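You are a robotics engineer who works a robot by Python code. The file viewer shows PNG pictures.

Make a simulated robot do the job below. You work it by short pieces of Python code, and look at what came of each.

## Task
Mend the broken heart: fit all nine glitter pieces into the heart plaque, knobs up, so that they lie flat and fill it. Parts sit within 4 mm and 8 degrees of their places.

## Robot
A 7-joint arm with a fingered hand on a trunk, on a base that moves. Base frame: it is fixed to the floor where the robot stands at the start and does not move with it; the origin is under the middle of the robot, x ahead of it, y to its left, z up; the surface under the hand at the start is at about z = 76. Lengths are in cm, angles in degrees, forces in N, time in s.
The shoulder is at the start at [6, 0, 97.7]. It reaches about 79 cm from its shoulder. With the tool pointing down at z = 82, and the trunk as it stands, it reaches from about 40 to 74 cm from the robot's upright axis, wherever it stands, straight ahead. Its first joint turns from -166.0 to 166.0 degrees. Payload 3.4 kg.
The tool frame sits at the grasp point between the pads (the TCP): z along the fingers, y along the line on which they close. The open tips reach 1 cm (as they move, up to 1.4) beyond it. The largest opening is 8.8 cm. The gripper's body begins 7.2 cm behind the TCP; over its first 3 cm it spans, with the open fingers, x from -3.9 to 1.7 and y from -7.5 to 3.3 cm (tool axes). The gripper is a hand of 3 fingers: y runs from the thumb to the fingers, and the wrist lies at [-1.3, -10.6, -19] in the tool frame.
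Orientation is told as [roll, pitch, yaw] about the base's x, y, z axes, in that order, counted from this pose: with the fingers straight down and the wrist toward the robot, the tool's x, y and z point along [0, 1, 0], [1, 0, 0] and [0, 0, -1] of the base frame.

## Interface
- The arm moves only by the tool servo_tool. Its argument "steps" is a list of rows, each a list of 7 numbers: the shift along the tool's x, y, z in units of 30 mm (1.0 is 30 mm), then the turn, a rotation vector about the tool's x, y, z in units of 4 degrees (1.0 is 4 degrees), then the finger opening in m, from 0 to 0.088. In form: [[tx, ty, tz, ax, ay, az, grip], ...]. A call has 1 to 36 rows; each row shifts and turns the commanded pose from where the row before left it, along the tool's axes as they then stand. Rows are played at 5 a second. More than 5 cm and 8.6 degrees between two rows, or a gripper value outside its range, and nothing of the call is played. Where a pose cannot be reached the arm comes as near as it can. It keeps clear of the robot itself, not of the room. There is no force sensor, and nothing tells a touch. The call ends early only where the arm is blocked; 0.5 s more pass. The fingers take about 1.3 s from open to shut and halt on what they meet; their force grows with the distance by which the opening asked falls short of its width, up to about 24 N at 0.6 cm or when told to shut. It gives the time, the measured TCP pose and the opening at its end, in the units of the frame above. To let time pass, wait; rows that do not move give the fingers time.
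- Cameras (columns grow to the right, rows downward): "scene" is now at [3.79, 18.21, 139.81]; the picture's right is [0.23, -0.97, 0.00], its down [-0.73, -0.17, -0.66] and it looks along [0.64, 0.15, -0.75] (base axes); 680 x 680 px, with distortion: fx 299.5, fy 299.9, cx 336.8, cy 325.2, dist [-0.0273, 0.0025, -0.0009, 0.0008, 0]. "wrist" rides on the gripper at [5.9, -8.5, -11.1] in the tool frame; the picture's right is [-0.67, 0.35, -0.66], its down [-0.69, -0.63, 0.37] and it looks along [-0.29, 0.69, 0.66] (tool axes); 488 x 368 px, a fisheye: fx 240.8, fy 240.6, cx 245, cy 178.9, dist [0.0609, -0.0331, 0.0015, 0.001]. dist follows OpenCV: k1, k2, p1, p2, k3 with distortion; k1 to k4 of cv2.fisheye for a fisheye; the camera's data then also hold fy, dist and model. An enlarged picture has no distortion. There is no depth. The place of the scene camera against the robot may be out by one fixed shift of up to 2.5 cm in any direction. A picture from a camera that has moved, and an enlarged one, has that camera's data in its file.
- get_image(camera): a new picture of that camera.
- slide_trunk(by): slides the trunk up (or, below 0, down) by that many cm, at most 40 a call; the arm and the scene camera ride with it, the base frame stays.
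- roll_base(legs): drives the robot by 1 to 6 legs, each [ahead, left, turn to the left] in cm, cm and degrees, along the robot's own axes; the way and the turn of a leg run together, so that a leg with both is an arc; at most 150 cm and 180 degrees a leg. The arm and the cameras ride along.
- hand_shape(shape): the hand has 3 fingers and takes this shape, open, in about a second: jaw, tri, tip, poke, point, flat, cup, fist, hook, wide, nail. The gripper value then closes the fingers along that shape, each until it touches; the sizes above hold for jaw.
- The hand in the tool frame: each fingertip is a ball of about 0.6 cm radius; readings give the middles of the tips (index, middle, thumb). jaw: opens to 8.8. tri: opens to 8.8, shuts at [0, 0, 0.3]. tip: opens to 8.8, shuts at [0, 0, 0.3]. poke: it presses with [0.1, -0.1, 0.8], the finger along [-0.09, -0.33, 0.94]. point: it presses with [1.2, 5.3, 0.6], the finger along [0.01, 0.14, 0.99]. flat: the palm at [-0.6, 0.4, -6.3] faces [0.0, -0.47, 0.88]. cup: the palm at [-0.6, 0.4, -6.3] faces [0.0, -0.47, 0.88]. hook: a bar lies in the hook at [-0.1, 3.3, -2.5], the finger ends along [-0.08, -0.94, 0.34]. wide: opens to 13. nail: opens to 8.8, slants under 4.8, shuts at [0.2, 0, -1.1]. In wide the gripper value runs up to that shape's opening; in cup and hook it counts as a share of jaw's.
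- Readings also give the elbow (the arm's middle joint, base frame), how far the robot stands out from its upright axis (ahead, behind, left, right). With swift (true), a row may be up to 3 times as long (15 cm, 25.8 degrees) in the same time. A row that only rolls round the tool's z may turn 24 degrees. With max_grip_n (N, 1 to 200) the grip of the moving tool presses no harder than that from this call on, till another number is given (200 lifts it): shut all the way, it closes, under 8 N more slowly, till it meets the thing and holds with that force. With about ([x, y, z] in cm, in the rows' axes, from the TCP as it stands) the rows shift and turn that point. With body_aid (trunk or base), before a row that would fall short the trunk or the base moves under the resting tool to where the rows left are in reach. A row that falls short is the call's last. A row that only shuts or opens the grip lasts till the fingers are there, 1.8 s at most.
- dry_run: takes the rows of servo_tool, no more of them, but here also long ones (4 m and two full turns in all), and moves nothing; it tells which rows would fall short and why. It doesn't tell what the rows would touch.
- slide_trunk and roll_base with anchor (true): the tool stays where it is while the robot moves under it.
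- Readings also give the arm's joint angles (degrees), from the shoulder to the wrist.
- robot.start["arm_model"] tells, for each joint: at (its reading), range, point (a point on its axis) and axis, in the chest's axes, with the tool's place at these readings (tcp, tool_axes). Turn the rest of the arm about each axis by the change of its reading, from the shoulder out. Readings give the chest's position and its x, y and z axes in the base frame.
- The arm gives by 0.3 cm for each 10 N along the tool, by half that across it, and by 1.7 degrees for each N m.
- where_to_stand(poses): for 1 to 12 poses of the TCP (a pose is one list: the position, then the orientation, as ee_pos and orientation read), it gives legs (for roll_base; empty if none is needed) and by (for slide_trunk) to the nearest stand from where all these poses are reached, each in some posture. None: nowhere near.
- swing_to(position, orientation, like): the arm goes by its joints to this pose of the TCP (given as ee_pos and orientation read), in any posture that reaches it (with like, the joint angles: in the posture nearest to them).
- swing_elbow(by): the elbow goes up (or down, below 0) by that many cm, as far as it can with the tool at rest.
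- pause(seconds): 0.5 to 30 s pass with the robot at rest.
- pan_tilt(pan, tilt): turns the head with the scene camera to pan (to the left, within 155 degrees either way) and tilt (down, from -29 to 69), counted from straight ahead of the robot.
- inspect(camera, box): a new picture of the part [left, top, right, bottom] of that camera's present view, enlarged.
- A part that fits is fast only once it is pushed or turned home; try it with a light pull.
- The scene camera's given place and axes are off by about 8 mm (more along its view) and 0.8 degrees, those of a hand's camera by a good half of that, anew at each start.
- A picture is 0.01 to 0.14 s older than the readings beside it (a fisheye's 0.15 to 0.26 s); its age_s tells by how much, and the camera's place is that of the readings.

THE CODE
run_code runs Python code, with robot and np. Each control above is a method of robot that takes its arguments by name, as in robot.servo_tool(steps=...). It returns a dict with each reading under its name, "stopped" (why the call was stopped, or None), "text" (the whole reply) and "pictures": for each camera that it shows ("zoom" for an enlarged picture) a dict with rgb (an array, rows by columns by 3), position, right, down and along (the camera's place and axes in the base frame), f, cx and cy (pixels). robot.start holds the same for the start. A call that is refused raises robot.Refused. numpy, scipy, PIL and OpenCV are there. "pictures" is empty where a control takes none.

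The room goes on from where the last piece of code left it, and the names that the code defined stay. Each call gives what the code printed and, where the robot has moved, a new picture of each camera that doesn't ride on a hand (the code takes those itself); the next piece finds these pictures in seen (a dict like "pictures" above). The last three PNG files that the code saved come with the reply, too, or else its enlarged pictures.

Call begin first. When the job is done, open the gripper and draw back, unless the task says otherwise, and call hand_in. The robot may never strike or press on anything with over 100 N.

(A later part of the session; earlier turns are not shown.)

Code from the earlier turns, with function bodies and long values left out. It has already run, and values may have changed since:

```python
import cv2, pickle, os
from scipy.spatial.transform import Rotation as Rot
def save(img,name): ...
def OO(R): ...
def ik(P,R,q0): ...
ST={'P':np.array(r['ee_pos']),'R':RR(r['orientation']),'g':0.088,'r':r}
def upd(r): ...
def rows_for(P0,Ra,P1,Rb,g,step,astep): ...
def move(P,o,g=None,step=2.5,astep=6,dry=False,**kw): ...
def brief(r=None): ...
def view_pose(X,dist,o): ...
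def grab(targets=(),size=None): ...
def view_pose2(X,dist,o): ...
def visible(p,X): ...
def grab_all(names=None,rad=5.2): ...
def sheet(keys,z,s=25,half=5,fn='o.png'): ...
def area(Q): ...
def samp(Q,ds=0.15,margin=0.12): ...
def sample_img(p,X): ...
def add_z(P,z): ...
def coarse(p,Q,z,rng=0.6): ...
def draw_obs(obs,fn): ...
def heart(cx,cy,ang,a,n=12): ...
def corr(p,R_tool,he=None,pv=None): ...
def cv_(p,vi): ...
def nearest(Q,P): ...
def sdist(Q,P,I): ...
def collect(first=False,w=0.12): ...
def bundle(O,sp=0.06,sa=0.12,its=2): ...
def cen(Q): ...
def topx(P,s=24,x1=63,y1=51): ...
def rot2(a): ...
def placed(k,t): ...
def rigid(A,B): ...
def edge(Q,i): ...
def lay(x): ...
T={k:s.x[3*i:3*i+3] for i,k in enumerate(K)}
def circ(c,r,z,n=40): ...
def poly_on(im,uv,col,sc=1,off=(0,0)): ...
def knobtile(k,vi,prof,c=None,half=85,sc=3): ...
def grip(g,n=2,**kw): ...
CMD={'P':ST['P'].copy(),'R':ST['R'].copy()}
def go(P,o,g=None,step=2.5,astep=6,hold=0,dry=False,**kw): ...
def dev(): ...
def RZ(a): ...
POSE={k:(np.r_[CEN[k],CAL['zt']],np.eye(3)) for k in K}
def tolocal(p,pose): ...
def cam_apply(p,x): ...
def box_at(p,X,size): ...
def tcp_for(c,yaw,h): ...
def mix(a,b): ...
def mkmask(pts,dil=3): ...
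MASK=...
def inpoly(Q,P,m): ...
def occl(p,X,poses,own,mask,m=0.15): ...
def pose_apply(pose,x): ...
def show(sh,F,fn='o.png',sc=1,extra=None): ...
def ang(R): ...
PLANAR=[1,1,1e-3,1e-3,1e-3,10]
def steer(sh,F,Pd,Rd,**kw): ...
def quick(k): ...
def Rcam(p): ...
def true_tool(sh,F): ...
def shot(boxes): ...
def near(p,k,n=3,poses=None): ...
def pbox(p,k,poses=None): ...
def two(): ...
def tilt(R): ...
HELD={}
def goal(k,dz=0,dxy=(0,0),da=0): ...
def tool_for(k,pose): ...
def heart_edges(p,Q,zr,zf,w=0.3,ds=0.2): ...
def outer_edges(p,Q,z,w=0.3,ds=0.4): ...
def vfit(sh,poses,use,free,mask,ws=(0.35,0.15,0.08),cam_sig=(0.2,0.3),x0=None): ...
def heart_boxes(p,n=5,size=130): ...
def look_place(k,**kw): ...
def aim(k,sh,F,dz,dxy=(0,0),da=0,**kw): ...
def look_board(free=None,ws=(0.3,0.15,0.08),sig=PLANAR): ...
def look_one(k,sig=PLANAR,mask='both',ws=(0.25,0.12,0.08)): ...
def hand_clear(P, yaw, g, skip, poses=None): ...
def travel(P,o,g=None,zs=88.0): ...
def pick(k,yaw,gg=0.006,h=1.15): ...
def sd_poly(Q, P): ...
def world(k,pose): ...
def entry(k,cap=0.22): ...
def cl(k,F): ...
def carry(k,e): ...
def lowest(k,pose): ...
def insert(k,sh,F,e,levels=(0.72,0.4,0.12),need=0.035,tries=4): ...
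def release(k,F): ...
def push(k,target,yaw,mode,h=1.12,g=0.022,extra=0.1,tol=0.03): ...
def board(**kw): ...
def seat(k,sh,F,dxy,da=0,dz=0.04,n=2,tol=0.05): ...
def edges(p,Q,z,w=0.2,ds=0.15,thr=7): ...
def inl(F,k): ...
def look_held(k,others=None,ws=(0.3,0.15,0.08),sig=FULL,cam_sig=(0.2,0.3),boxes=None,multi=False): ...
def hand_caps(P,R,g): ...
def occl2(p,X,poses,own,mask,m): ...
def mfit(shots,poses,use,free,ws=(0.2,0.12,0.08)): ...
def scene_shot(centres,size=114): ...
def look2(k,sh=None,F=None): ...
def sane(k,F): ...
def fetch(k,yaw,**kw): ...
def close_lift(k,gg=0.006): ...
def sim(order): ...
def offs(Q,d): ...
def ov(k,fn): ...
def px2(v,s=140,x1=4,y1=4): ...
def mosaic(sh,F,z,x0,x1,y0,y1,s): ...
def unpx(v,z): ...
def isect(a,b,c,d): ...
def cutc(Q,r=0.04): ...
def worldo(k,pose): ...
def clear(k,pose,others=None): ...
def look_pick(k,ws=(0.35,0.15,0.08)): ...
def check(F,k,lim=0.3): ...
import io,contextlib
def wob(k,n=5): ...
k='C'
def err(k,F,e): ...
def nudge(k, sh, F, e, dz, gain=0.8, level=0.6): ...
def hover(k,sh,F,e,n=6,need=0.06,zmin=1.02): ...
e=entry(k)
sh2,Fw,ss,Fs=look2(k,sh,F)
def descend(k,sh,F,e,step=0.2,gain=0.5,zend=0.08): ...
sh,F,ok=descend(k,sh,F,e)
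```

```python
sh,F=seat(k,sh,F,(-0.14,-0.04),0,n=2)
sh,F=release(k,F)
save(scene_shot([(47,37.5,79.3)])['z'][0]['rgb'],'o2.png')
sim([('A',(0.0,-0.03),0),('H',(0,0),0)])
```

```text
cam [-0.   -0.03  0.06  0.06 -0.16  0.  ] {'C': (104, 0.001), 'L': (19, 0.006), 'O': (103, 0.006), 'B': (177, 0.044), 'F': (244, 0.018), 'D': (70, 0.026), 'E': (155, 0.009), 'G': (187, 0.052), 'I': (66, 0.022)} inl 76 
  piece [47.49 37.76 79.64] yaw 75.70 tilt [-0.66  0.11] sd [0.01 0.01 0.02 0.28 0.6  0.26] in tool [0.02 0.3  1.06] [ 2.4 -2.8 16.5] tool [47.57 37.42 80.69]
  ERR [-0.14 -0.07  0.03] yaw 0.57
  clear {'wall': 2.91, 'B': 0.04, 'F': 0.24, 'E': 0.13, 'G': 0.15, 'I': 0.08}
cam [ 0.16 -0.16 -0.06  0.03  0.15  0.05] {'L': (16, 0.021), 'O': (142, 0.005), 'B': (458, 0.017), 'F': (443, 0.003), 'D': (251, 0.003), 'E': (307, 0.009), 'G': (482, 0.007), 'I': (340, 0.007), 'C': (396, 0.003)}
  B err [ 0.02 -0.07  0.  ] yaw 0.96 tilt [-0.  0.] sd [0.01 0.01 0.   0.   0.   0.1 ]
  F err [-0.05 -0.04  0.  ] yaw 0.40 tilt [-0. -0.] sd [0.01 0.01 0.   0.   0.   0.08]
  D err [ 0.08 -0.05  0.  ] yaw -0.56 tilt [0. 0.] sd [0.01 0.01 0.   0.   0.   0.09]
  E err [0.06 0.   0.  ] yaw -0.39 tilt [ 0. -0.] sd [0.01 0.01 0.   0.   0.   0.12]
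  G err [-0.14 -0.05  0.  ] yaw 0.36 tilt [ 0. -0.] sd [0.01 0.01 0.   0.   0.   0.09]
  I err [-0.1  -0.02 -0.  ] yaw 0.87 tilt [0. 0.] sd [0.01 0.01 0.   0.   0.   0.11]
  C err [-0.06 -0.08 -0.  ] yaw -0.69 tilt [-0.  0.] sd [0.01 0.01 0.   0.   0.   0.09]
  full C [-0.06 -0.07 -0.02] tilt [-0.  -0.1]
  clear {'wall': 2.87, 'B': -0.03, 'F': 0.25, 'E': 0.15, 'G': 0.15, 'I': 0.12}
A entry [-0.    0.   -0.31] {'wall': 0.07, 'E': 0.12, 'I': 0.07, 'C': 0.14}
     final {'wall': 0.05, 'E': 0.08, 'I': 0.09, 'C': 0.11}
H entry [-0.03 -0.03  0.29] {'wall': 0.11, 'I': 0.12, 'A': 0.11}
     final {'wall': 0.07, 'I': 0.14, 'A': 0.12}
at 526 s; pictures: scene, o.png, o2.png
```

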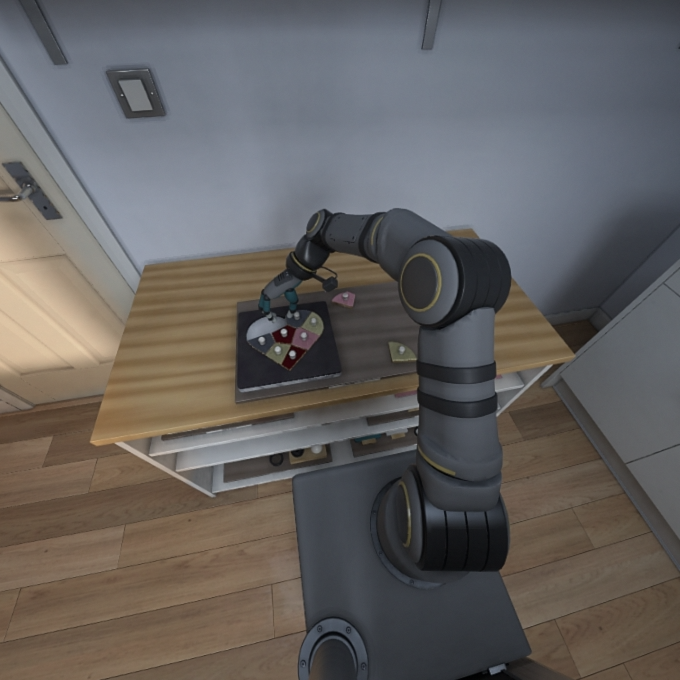

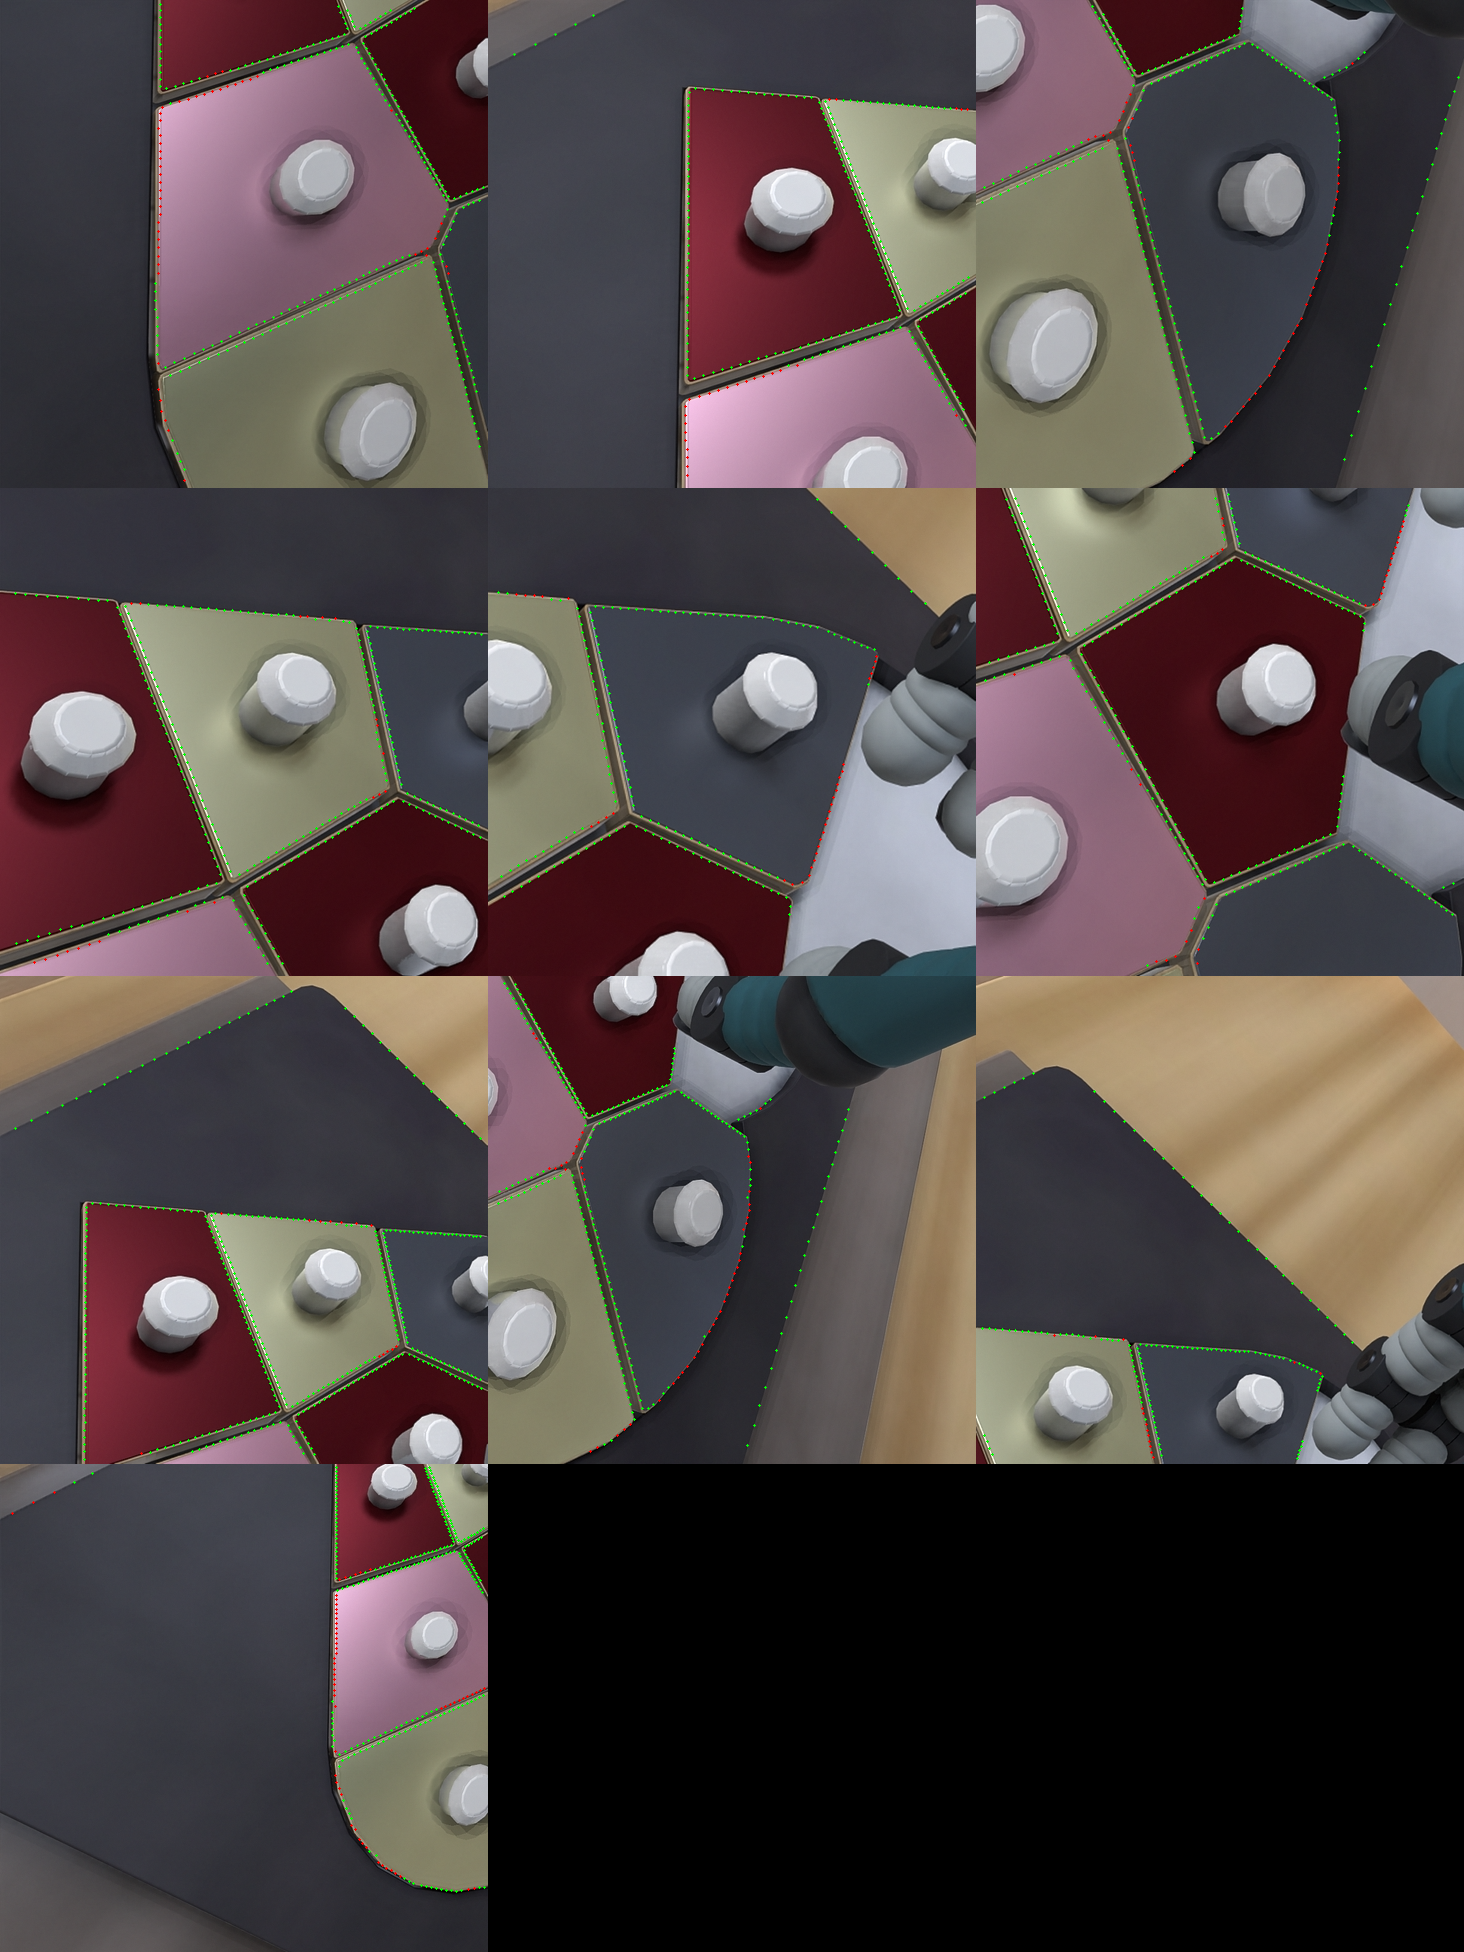

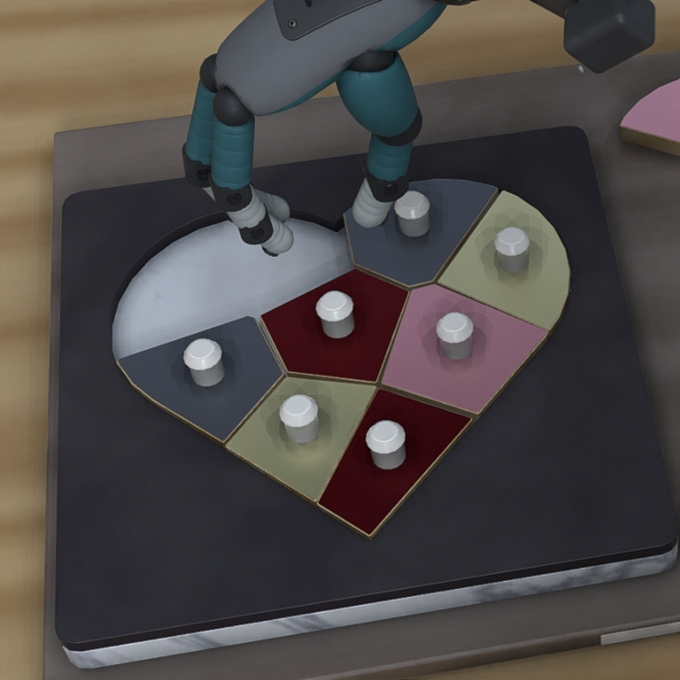

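```python
k='A'
for yw in (45,55,65): print(yw,round(hand_clear(tcp_for(goal(k)[0],yw,0),yw,0.02,k),2),end='; ')
print(go(tcp_for(POSE[k][0],98,9),[0,0,98],dry=True)[:100])
sh,F=pick(k,98);sane(k,F);wob(k,4)
```

```text
45 1.04; 55 1.43; 65 1.88; would fall short: row 9 (row 9: the arm is stretched; short by 0.9 cm and 0.0 degrees; the last pose
clear 8.88
Traceback (most recent call last):
  File "code69", line 5, in <module>
    sh,F=pick(k,98);sane(k,F);wob(k,4)
         ~~~~^^^^^^
  File "code40", line 17, in pick
    travel(tcp_for(POSE[k][0],yaw,5.5)-OFFS,R,g=0.023)
    ~~~~~~^^^^^^^^^^^^^^^^^^^^^^^^^^^^^^^^^^^^^^^^^^^^
  File "code40", line 10, in travel
    assert t.startswith('every'),t
           ~~~~~~~~~~~~^^^^^^^^^
AssertionError: would fall short: row 12 (row 12: the arm is stretched; short by 1.0 cm and 0.0 degrees; the last pose is in reach with the trunk moved by 5.0 cm; with body_aid the robot looks for a place from which the rows are in reach)
fingertips at the last pose, as now bent (base frame): [[56.8, 22.0, 87.9], [58.2, 22.2, 87.9], [58.0, 18.7, 87.9]]
at 527 s; pictures: scene
```

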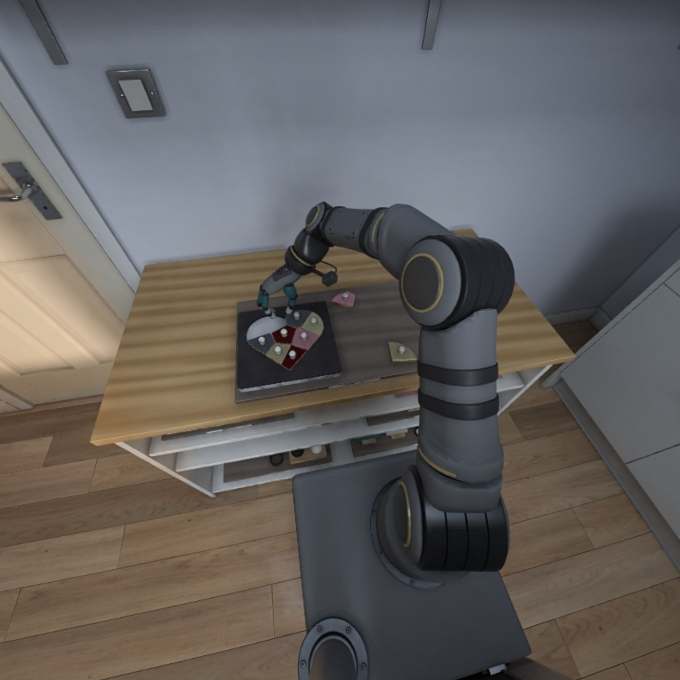

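```python
print(go(tcp_for(POSE[k][0],86,10),[0,0,86],dry=True)[:100])
sh,F=pick(k,86);sane(k,F);wob(k,4)
```

```text
every row is in reach
fingertips at the last pose, as now bent (base frame): [[57.3, 22.1, 88.1], [5
clear 9
cam [-0.08 -0.18 -0.2   0.2  -0.06 -0.05] pc [-0.02 -0.   -0.46] {'A': (97, 0.01), 'D': (247, 0.055), 'E': (210, 0.008), 'B': (226, 0.016)} knob in tool [-0.1   0.31  5.6 ] true-cmd [ 0.   -0.1   0.13]
cam [-0.08 -0.11 -0.08  0.23 -0.15 -0.12] pc [-0.02  0.04  0.83] {'A': (83, 0.016), 'D': (222, 0.057), 'E': (195, 0.006), 'B': (206, 0.013)} knob in tool [0.03 0.27 2.97] true-cmd [-0.   -0.07  0.1 ]
cam [ 0.07  0.07 -0.06  0.25  0.05  0.19] pc [ 0.06  0.04 -0.98] {'A': (61, 0.01), 'D': (166, 0.028), 'E': (170, 0.01)} knob in tool [0.02 0.14 1.2 ] true-cmd [0.09 0.08 0.  ]
1.02 [[0.73, 1.03, 0.32], [-0.69, 1.14, 0.28], [0.1, -0.68, 0.07]]
cam [ 0.07 -0.1  -0.1   0.36  0.14  0.33] {'A': (72, 0.002), 'D': (166, 0.022), 'E': (167, 0.011)} inl 64 
  piece [57.96 20.82 78.38] yaw -8.37 tilt [0.05 0.08] sd [0.04 0.04 0.06 1.82 1.69 0.47] in tool [-0.08  0.45  0.96] [ 0.3 -0.  94.5] tool [57.85 20.37 79.34]
cam [ 0.   -0.14  0.06  0.05 -0.15  0.01] {'A': (72, 0.004), 'D': (228, 0.056), 'E': (198, 0.006), 'B': (205, 0.013)} inl 60 
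  piece [57.99 20.56 79.64] yaw -7.60 tilt [-3.44  2.68] sd [0.03 0.03 0.04 1.07 0.72 0.36] in tool [-0.1   0.41  1.06] [-2.2 -3.5 93.3] tool [57.86 20.16 80.7 ]
0.93 [[0.67, 0.9, 0.34], [-0.78, 1.02, 0.25], [0.01, -0.67, 0.2]]
[[-9.000e-02  4.200e-01  9.400e-01 -2.160e+00 -9.400e-01  9.311e+01]
 [-9.000e-02  4.400e-01  9.300e-01 -1.590e+00 -3.500e-01  9.481e+01]
 [-4.000e-02  3.900e-01  8.900e-01 -1.500e+00 -8.900e-01  9.257e+01]
 [-4.000e-02  3.900e-01  9.100e-01 -1.810e+00 -1.100e+00  9.262e+01]] 0.97 [[0.74, 0.88, 0.2], [-0.71, 1.1, 0.32], [0.08, -0.73, 0.14]]
at 545 s; pictures: scene, o1.png, o2.png
```

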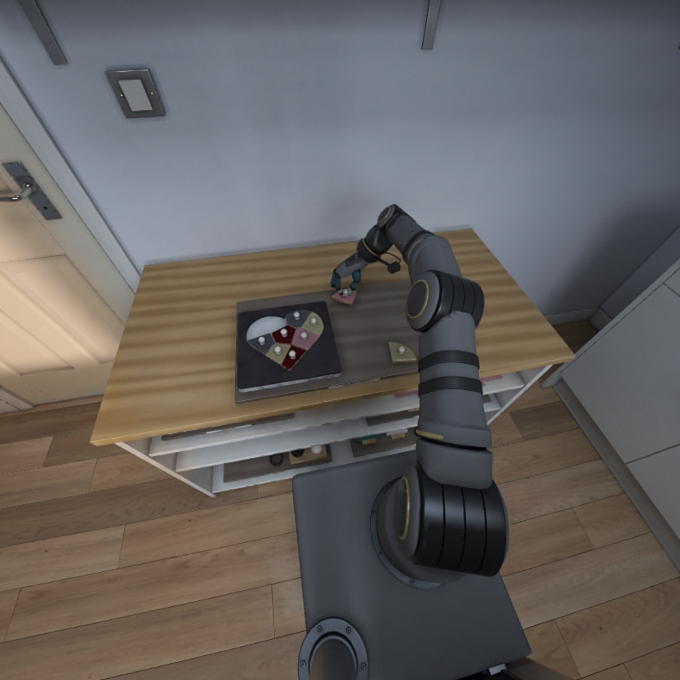

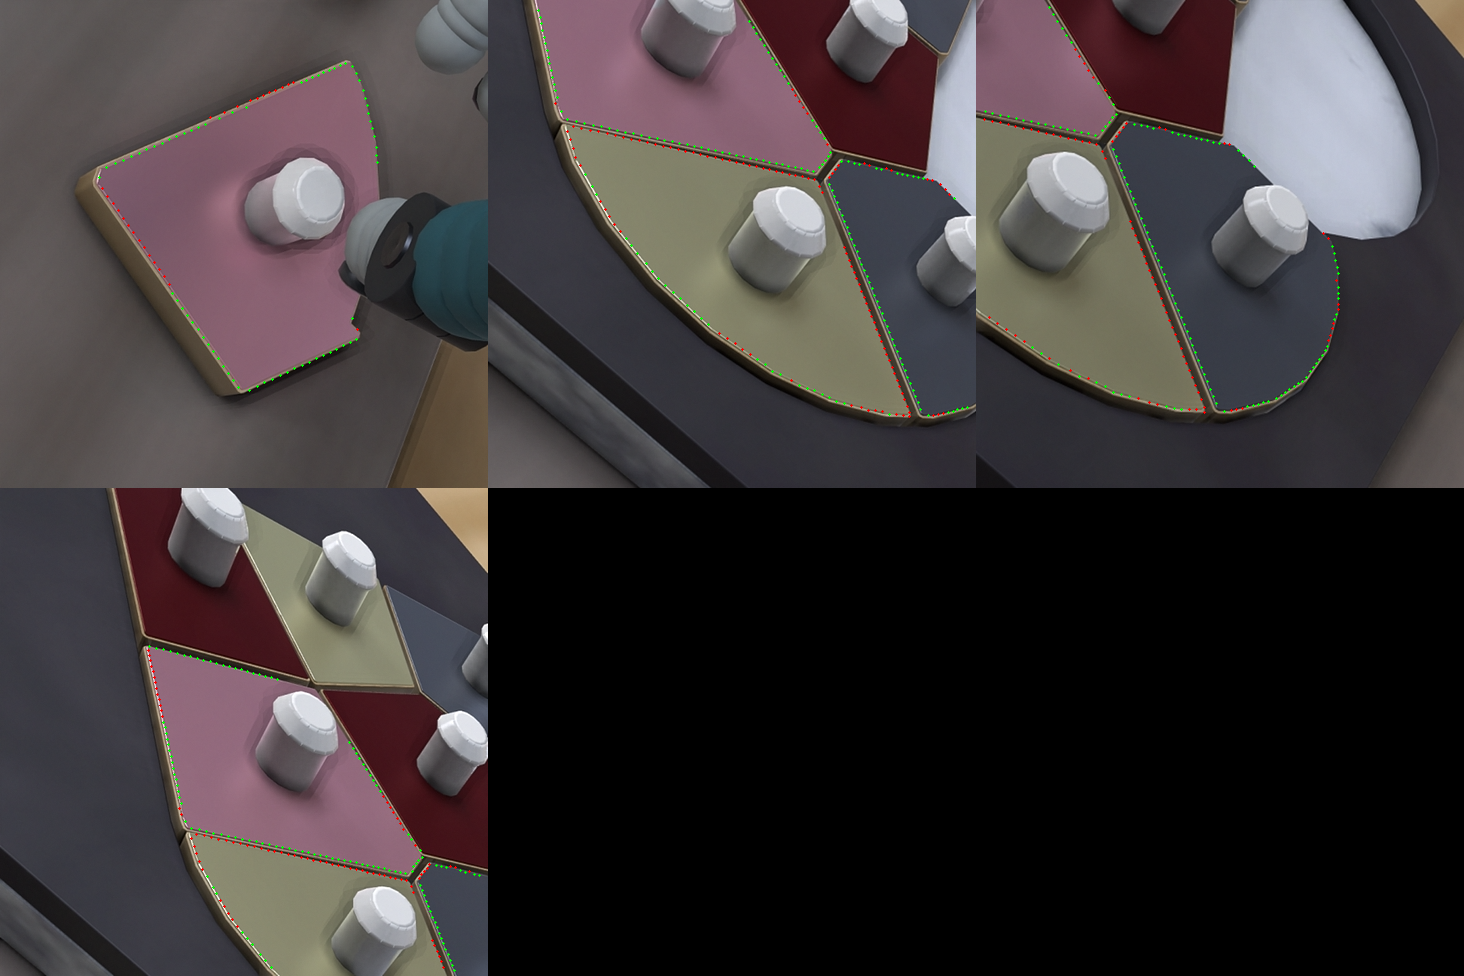

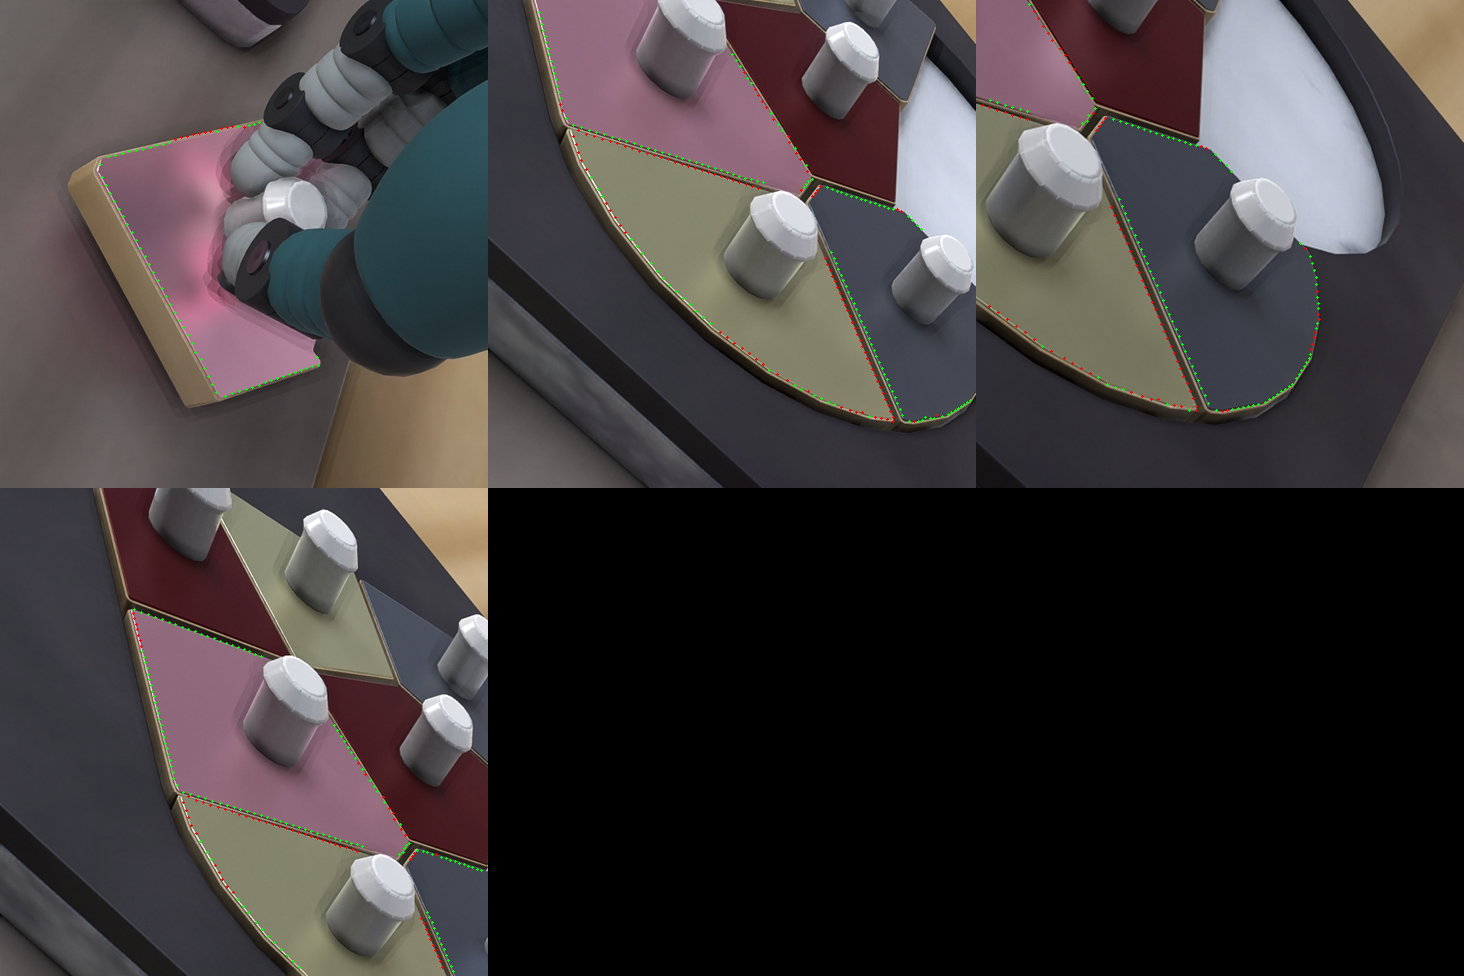

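```python
e=entry(k);e1=e+[0.08,0.03,0]
sh,F=carry(k,e1);sane(k,F)
aim(k,sh,F,1.5,e1[:2],e1[2]);sh,F=look_place(k);sane(k,F)
sh,F=nudge(k,sh,F,e1,-0.3);show(sh,F)
sh2,Fw,ss,Fs=look2(k,sh,F);show(ss,Fs,'o1.png')
```

```text
entry [-0.    0.   -0.31] {'wall': 0.07, 'E': 0.12, 'I': 0.07, 'C': 0.14}
tool ori [-1.8 -1.1 47.4] hand clear 1.05
cam [ 0.08 -0.15  0.12 -0.03  0.18 -0.04] {'A': (198, 0.003), 'L': (86, 0.011), 'O': (107, 0.006), 'B': (19, 0.038), 'D': (59, 0.012), 'E': (137, 0.012), 'G': (40, 0.023), 'I': (184, 0.009), 'C': (127, 0.002)} inl 70 
  piece [52.04 39.77 83.17] yaw -45.69 tilt [-2.23  1.83] sd [0.02 0.01 0.02 0.38 0.62 0.2 ] in tool [0.01 0.36 0.96] [-2.1 -3.9 93.5] tool [51.76 39.51 84.13]
  ERR [-0.04 -0.12  3.56] yaw -0.78
cam [ 0.04 -0.1   0.04  0.    0.13  0.03] {'A': (134, 0.005), 'L': (56, 0.009), 'O': (103, 0.006), 'B': (12, 0.04), 'F': (26, 0.009), 'D': (51, 0.024), 'E': (148, 0.015), 'G': (141, 0.024), 'I': (239, 0.009), 'C': (117, 0.003)} inl 68 
  piece [52.13 39.89 81.12] yaw -48.68 tilt [-0.76 -0.21] sd [0.02 0.01 0.02 0.39 0.78 0.28] in tool [0.   0.36 0.97] [-1.4 -4.1 97. ] tool [51.82 39.59 82.06]
  ERR [0.06 0.   1.5 ] yaw -3.77
d [ 0.01 -0.01  1.1 ] yaw -0.0 tilt [-1.9  0.8] hand [-0.08  0.36  1.03] [-1.6 -5.7 96.2] inl 65 {'wall': -0.02, 'E': 0.13, 'I': 0.14, 'C': 0.23}
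  2cam [ 0.23 -0.24  0.13  0.11  0.18  0.16] {'L': (34, 0.03), 'O': (64, 0.011), 'A': (24, 0.015), 'B': (124, 0.035), 'F': (118, 0.007), 'D': (123, 0.025), 'E': (66, 0.009), 'G': (99, 0.04), 'I': (118, 0.018), 'C': (72, 0.013)} 
  ERR [0.08 0.03 1.09] yaw -0.47 tilt [-2.1  1. ] in tool [-0.08  0.36  1.03]
  clear {'wall': -0.02, 'E': 0.14, 'I': 0.14, 'C': 0.23}
at 554 s; pictures: scene, o.png, o1.png
```

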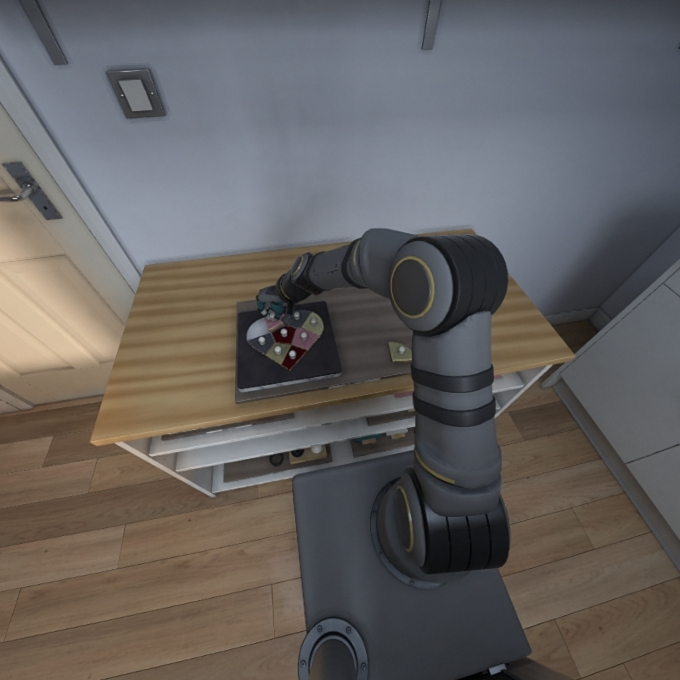

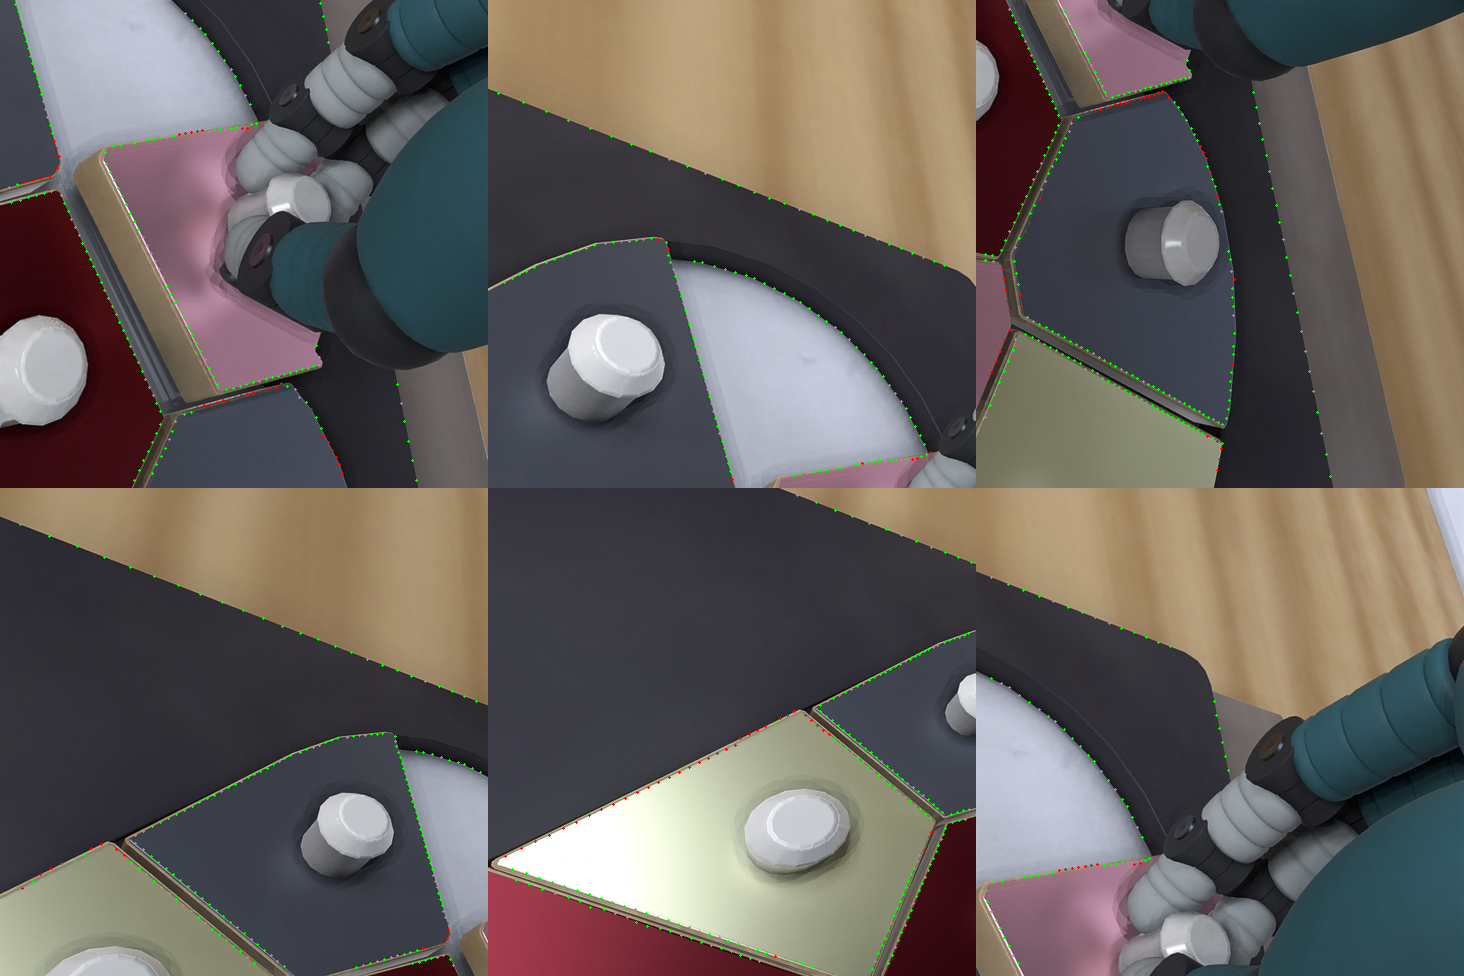

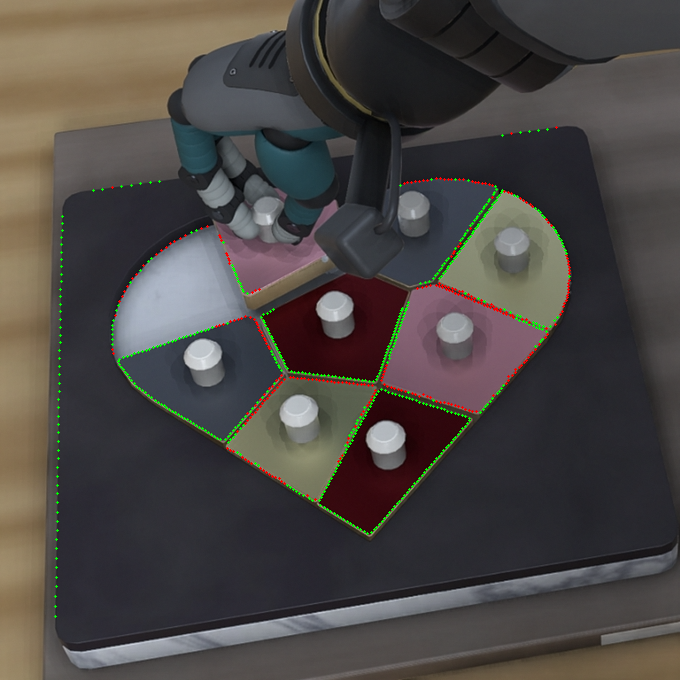

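```python
sh,F=nudge(k,sh,F,e1,-0.2,level=0.5)
sh,F=nudge(k,sh,F,e1,0.73-err(k,F,e1)[0][2],level=0.5)
e2=e+[-0.05,0,0]
for i in range(4):
    sh,F=nudge(k,sh,F,e2,np.clip(0.73-err(k,F,e2)[0][2],-0.08,0.05),level=0.3)
    if clear(k,F['poses'][k])['wall']>0.08:break
sh,F,ok=descend(k,sh,F,e2);print(ok)
save(cv2.resize(sh['z'][0]['rgb'],None,fx=2,fy=2),'o.png');save(scene_shot([(50,39.5,79.3)],70)['z'][0]['rgb'],'o2.png')
```

```text
d [-0.03  0.03  0.99] yaw -0.3 tilt [-1.7  1.3] hand [-0.07  0.35  1.  ] [-1.6 -6.9 96.4] inl 65 {'wall': 0.0, 'E': 0.17, 'I': 0.09, 'C': 0.22}
d [-0.05 -0.05  0.68] yaw -0.2 tilt [-1.   0.6] hand [-0.08  0.36  1.02] [-1.6 -6.9 96.4] inl 64 {'wall': 0.03, 'E': 0.09, 'I': 0.11, 'C': 0.17}
d [0.09 0.01 0.74] yaw 2.9 tilt [ 0.7 -0.2] hand [-0.11  0.34  1.02] [-2.1 -5.  93.3] inl 68 {'wall': -0.1, 'E': 0.05, 'I': 0.12, 'C': 0.06}
d [ 0.05 -0.02  0.7 ] yaw 0.8 tilt [ 0.6 -0.3] hand [-0.11  0.34  1.02] [-2.  -5.  93.2] inl 68 {'wall': 0.05, 'E': 0.08, 'I': 0.08, 'C': 0.09}
d [ 0.02 -0.01  0.77] yaw -0.6 tilt [1.2 0. ] hand [-0.08  0.36  1.03] [-2.5 -5.1 93.8] inl 67 {'wall': 0.09, 'E': 0.1, 'I': 0.05, 'C': 0.13}
d [-0.03  0.02  0.56] yaw -0.8 tilt [ 1.6 -0.4] hand [-0.04  0.37  1.05] [-2.5 -4.5 94.5] inl 65 {'wall': 0.12, 'E': 0.13, 'I': -0.0, 'C': 0.11}
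d [-0.06  0.04  0.35] yaw -0.5 tilt [ 3.1 -0.2] hand [-0.05  0.37  1.05] [-3.7 -3.5 94.8] inl 68 {'wall': 0.15, 'E': 0.16, 'I': -0.04, 'C': 0.08}
d [-0.05 -0.04  0.17] yaw -1.1 tilt [1.4 1.1] hand [-0.01  0.37  1.01] [-3.6 -5.6 95.3] inl 69 {'wall': 0.13, 'E': 0.07, 'I': -0.0, 'C': 0.07}
d [-0.07  0.01  0.04] yaw -0.5 tilt [0.9 0.7] hand [-0.01  0.36  1.  ] [-3.  -5.7 95.2] inl 67 {'wall': 0.17, 'E': 0.13, 'I': -0.03, 'C': 0.05}
True
at 565 s; pictures: scene, o.png, o2.png
```

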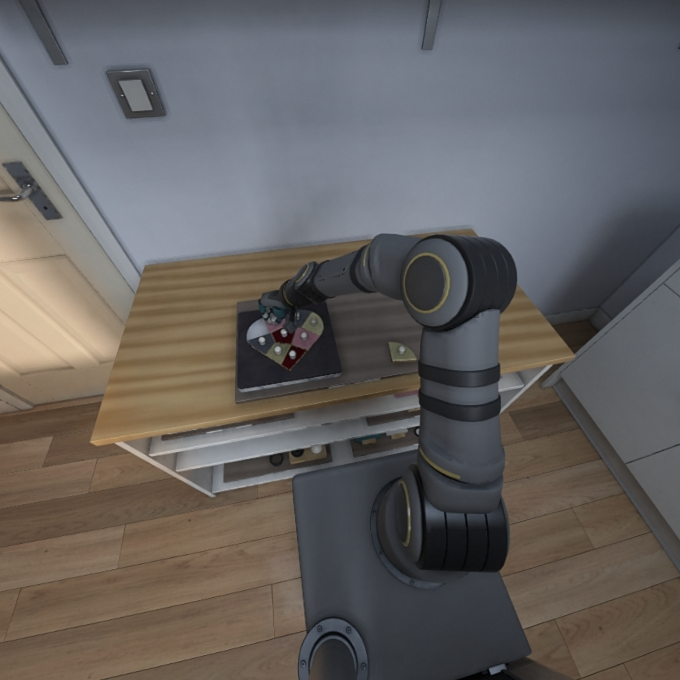

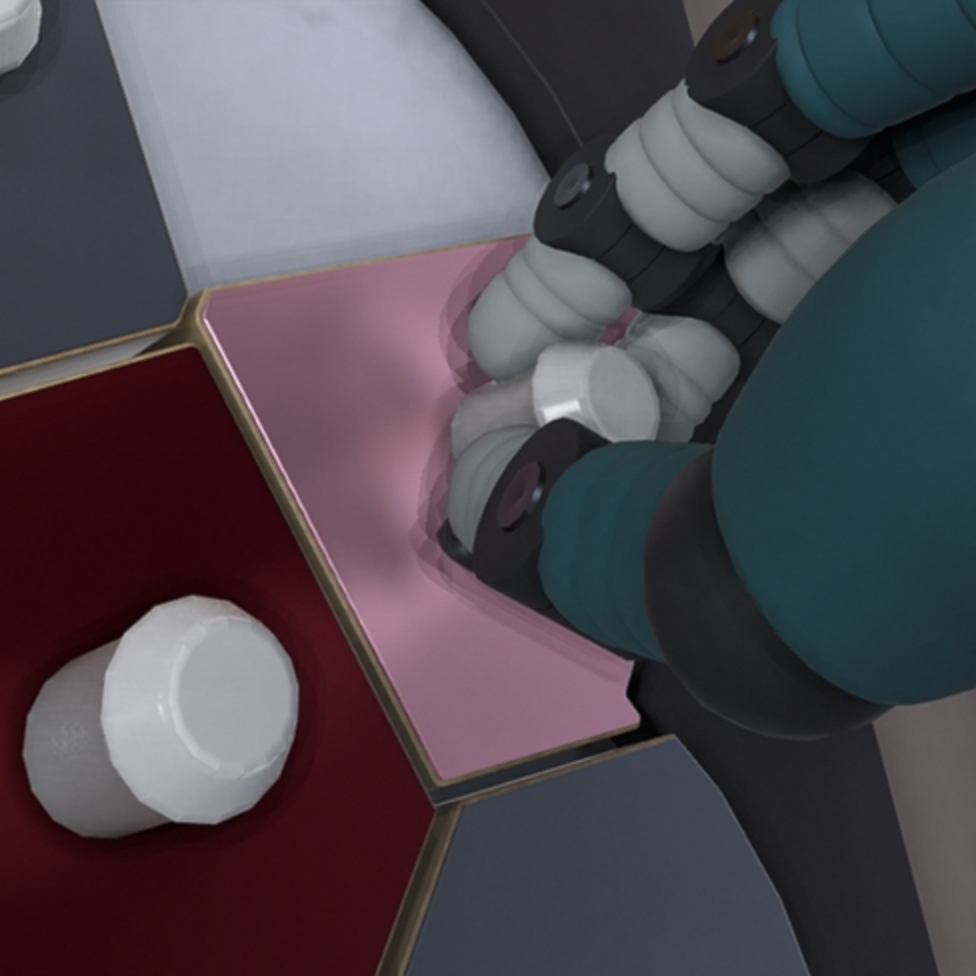

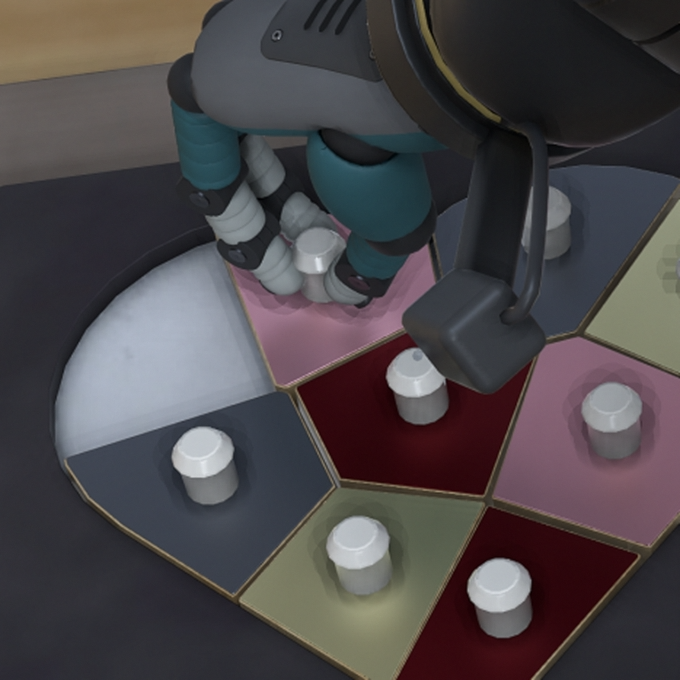

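```python
sh,F=seat(k,sh,F,(-0.03,-0.11),-0.3,n=3)
sh,F=release(k,F)
save(scene_shot([(47,37.5,79.3)])['z'][0]['rgb'],'o2.png')
entry('H')
```

```text
cam [ 0.04 -0.11 -0.04  0.01 -0.08 -0.01] {'A': (104, 0.004), 'L': (47, 0.011), 'O': (105, 0.005), 'B': (11, 0.048), 'D': (50, 0.012), 'E': (149, 0.01), 'G': (46, 0.028), 'I': (205, 0.03), 'C': (93, 0.005)} inl 70 
  piece [52.02 39.84 79.7 ] yaw -45.36 tilt [1.36 1.09] sd [0.02 0.01 0.02 0.46 0.61 0.27] in tool [-0.01  0.36  1.  ] [-3.6 -5.6 95.4] tool [51.69 39.51 80.66]
  ERR [-0.05 -0.05  0.09] yaw -0.45
  clear {'wall': 0.08, 'E': 0.07, 'I': 0.05, 'C': 0.08}
cam [ 0.19 -0.21  0.12 -0.01  0.07  0.05] {'A': (103, 0.003), 'L': (48, 0.01), 'O': (104, 0.004), 'B': (5, 0.047), 'D': (47, 0.011), 'E': (150, 0.011), 'G': (46, 0.031), 'I': (208, 0.031), 'C': (92, 0.005)} inl 69 
  piece [52.1  39.77 79.67] yaw -45.48 tilt [1.08 0.84] sd [0.02 0.01 0.02 0.46 0.62 0.28] in tool [-0.01  0.36  1.  ] [-3.2 -5.7 95.5] tool [51.76 39.45 80.62]
  ERR [ 0.02 -0.11  0.05] yaw -0.57
  clear {'wall': -0.01, 'E': -0.0, 'I': 0.15, 'C': 0.12}
cam [ 0.13 -0.16 -0.09  0.02  0.01  0.01] {'A': (110, 0.003), 'L': (50, 0.012), 'O': (93, 0.004), 'B': (10, 0.048), 'F': (17, 0.019), 'D': (48, 0.008), 'E': (150, 0.013), 'G': (123, 0.019), 'I': (211, 0.032), 'C': (96, 0.003)} inl 68 
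  piece [52.05 39.77 79.69] yaw -45.35 tilt [1.24 0.91] sd [0.02 0.01 0.02 0.41 0.6  0.27] in tool [-0.    0.36  0.99] [-3.4 -5.6 95.9] tool [51.73 39.44 80.64]
  ERR [-0.02 -0.12  0.08] yaw -0.44
  clear {'wall': 0.02, 'E': -0.0, 'I': 0.11, 'C': 0.07}
cam [ 0.04 -0.3  -0.    0.16  0.21  0.17] {'L': (66, 0.006), 'O': (141, 0.004), 'B': (182, 0.003), 'F': (124, 0.003), 'D': (157, 0.002), 'E': (330, 0.007), 'G': (255, 0.004), 'I': (440, 0.005), 'C': (440, 0.002), 'A': (400, 0.004)}
  B err [ 0.06 -0.17  0.  ] yaw 0.83 tilt [-0.  0.] sd [0.01 0.01 0.   0.   0.   0.16]
  F err [-0.07 -0.1   0.  ] yaw 0.45 tilt [-0. -0.] sd [0.01 0.01 0.   0.   0.   0.13]
  D err [ 0.1 -0.1 -0. ] yaw -0.37 tilt [0. 0.] sd [0.01 0.01 0.   0.   0.   0.13]
  E err [ 0.06 -0.06  0.  ] yaw 0.04 tilt [ 0. -0.] sd [0.01 0.01 0.   0.   0.   0.11]
  G err [-0.16 -0.13  0.  ] yaw 0.83 tilt [ 0. -0.] sd [0.01 0.01 0.   0.   0.   0.12]
  I err [-0.18 -0.08 -0.  ] yaw -0.47 tilt [0. 0.] sd [0.01 0.01 0.   0.   0.   0.09]
  C err [-0.08 -0.13 -0.  ] yaw -0.54 tilt [-0. -0.] sd [0.01 0.01 0.   0.   0.   0.08]
  A err [-0.02 -0.16 -0.  ] yaw -0.19 tilt [-0.  0.] sd [0.01 0.01 0.   0.   0.   0.09]
  full A [-0.11 -0.21  0.14] tilt [0.4 1.4]
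  clear {'wall': -0.01, 'E': 0.01, 'I': 0.19, 'C': 0.08}
entry [-0.06 -0.1  -0.01] {'wall': 0.16, 'I': 0.17, 'C': 0.58, 'A': 0.17}
at 573 s; pictures: scene, o.png, o2.png
```

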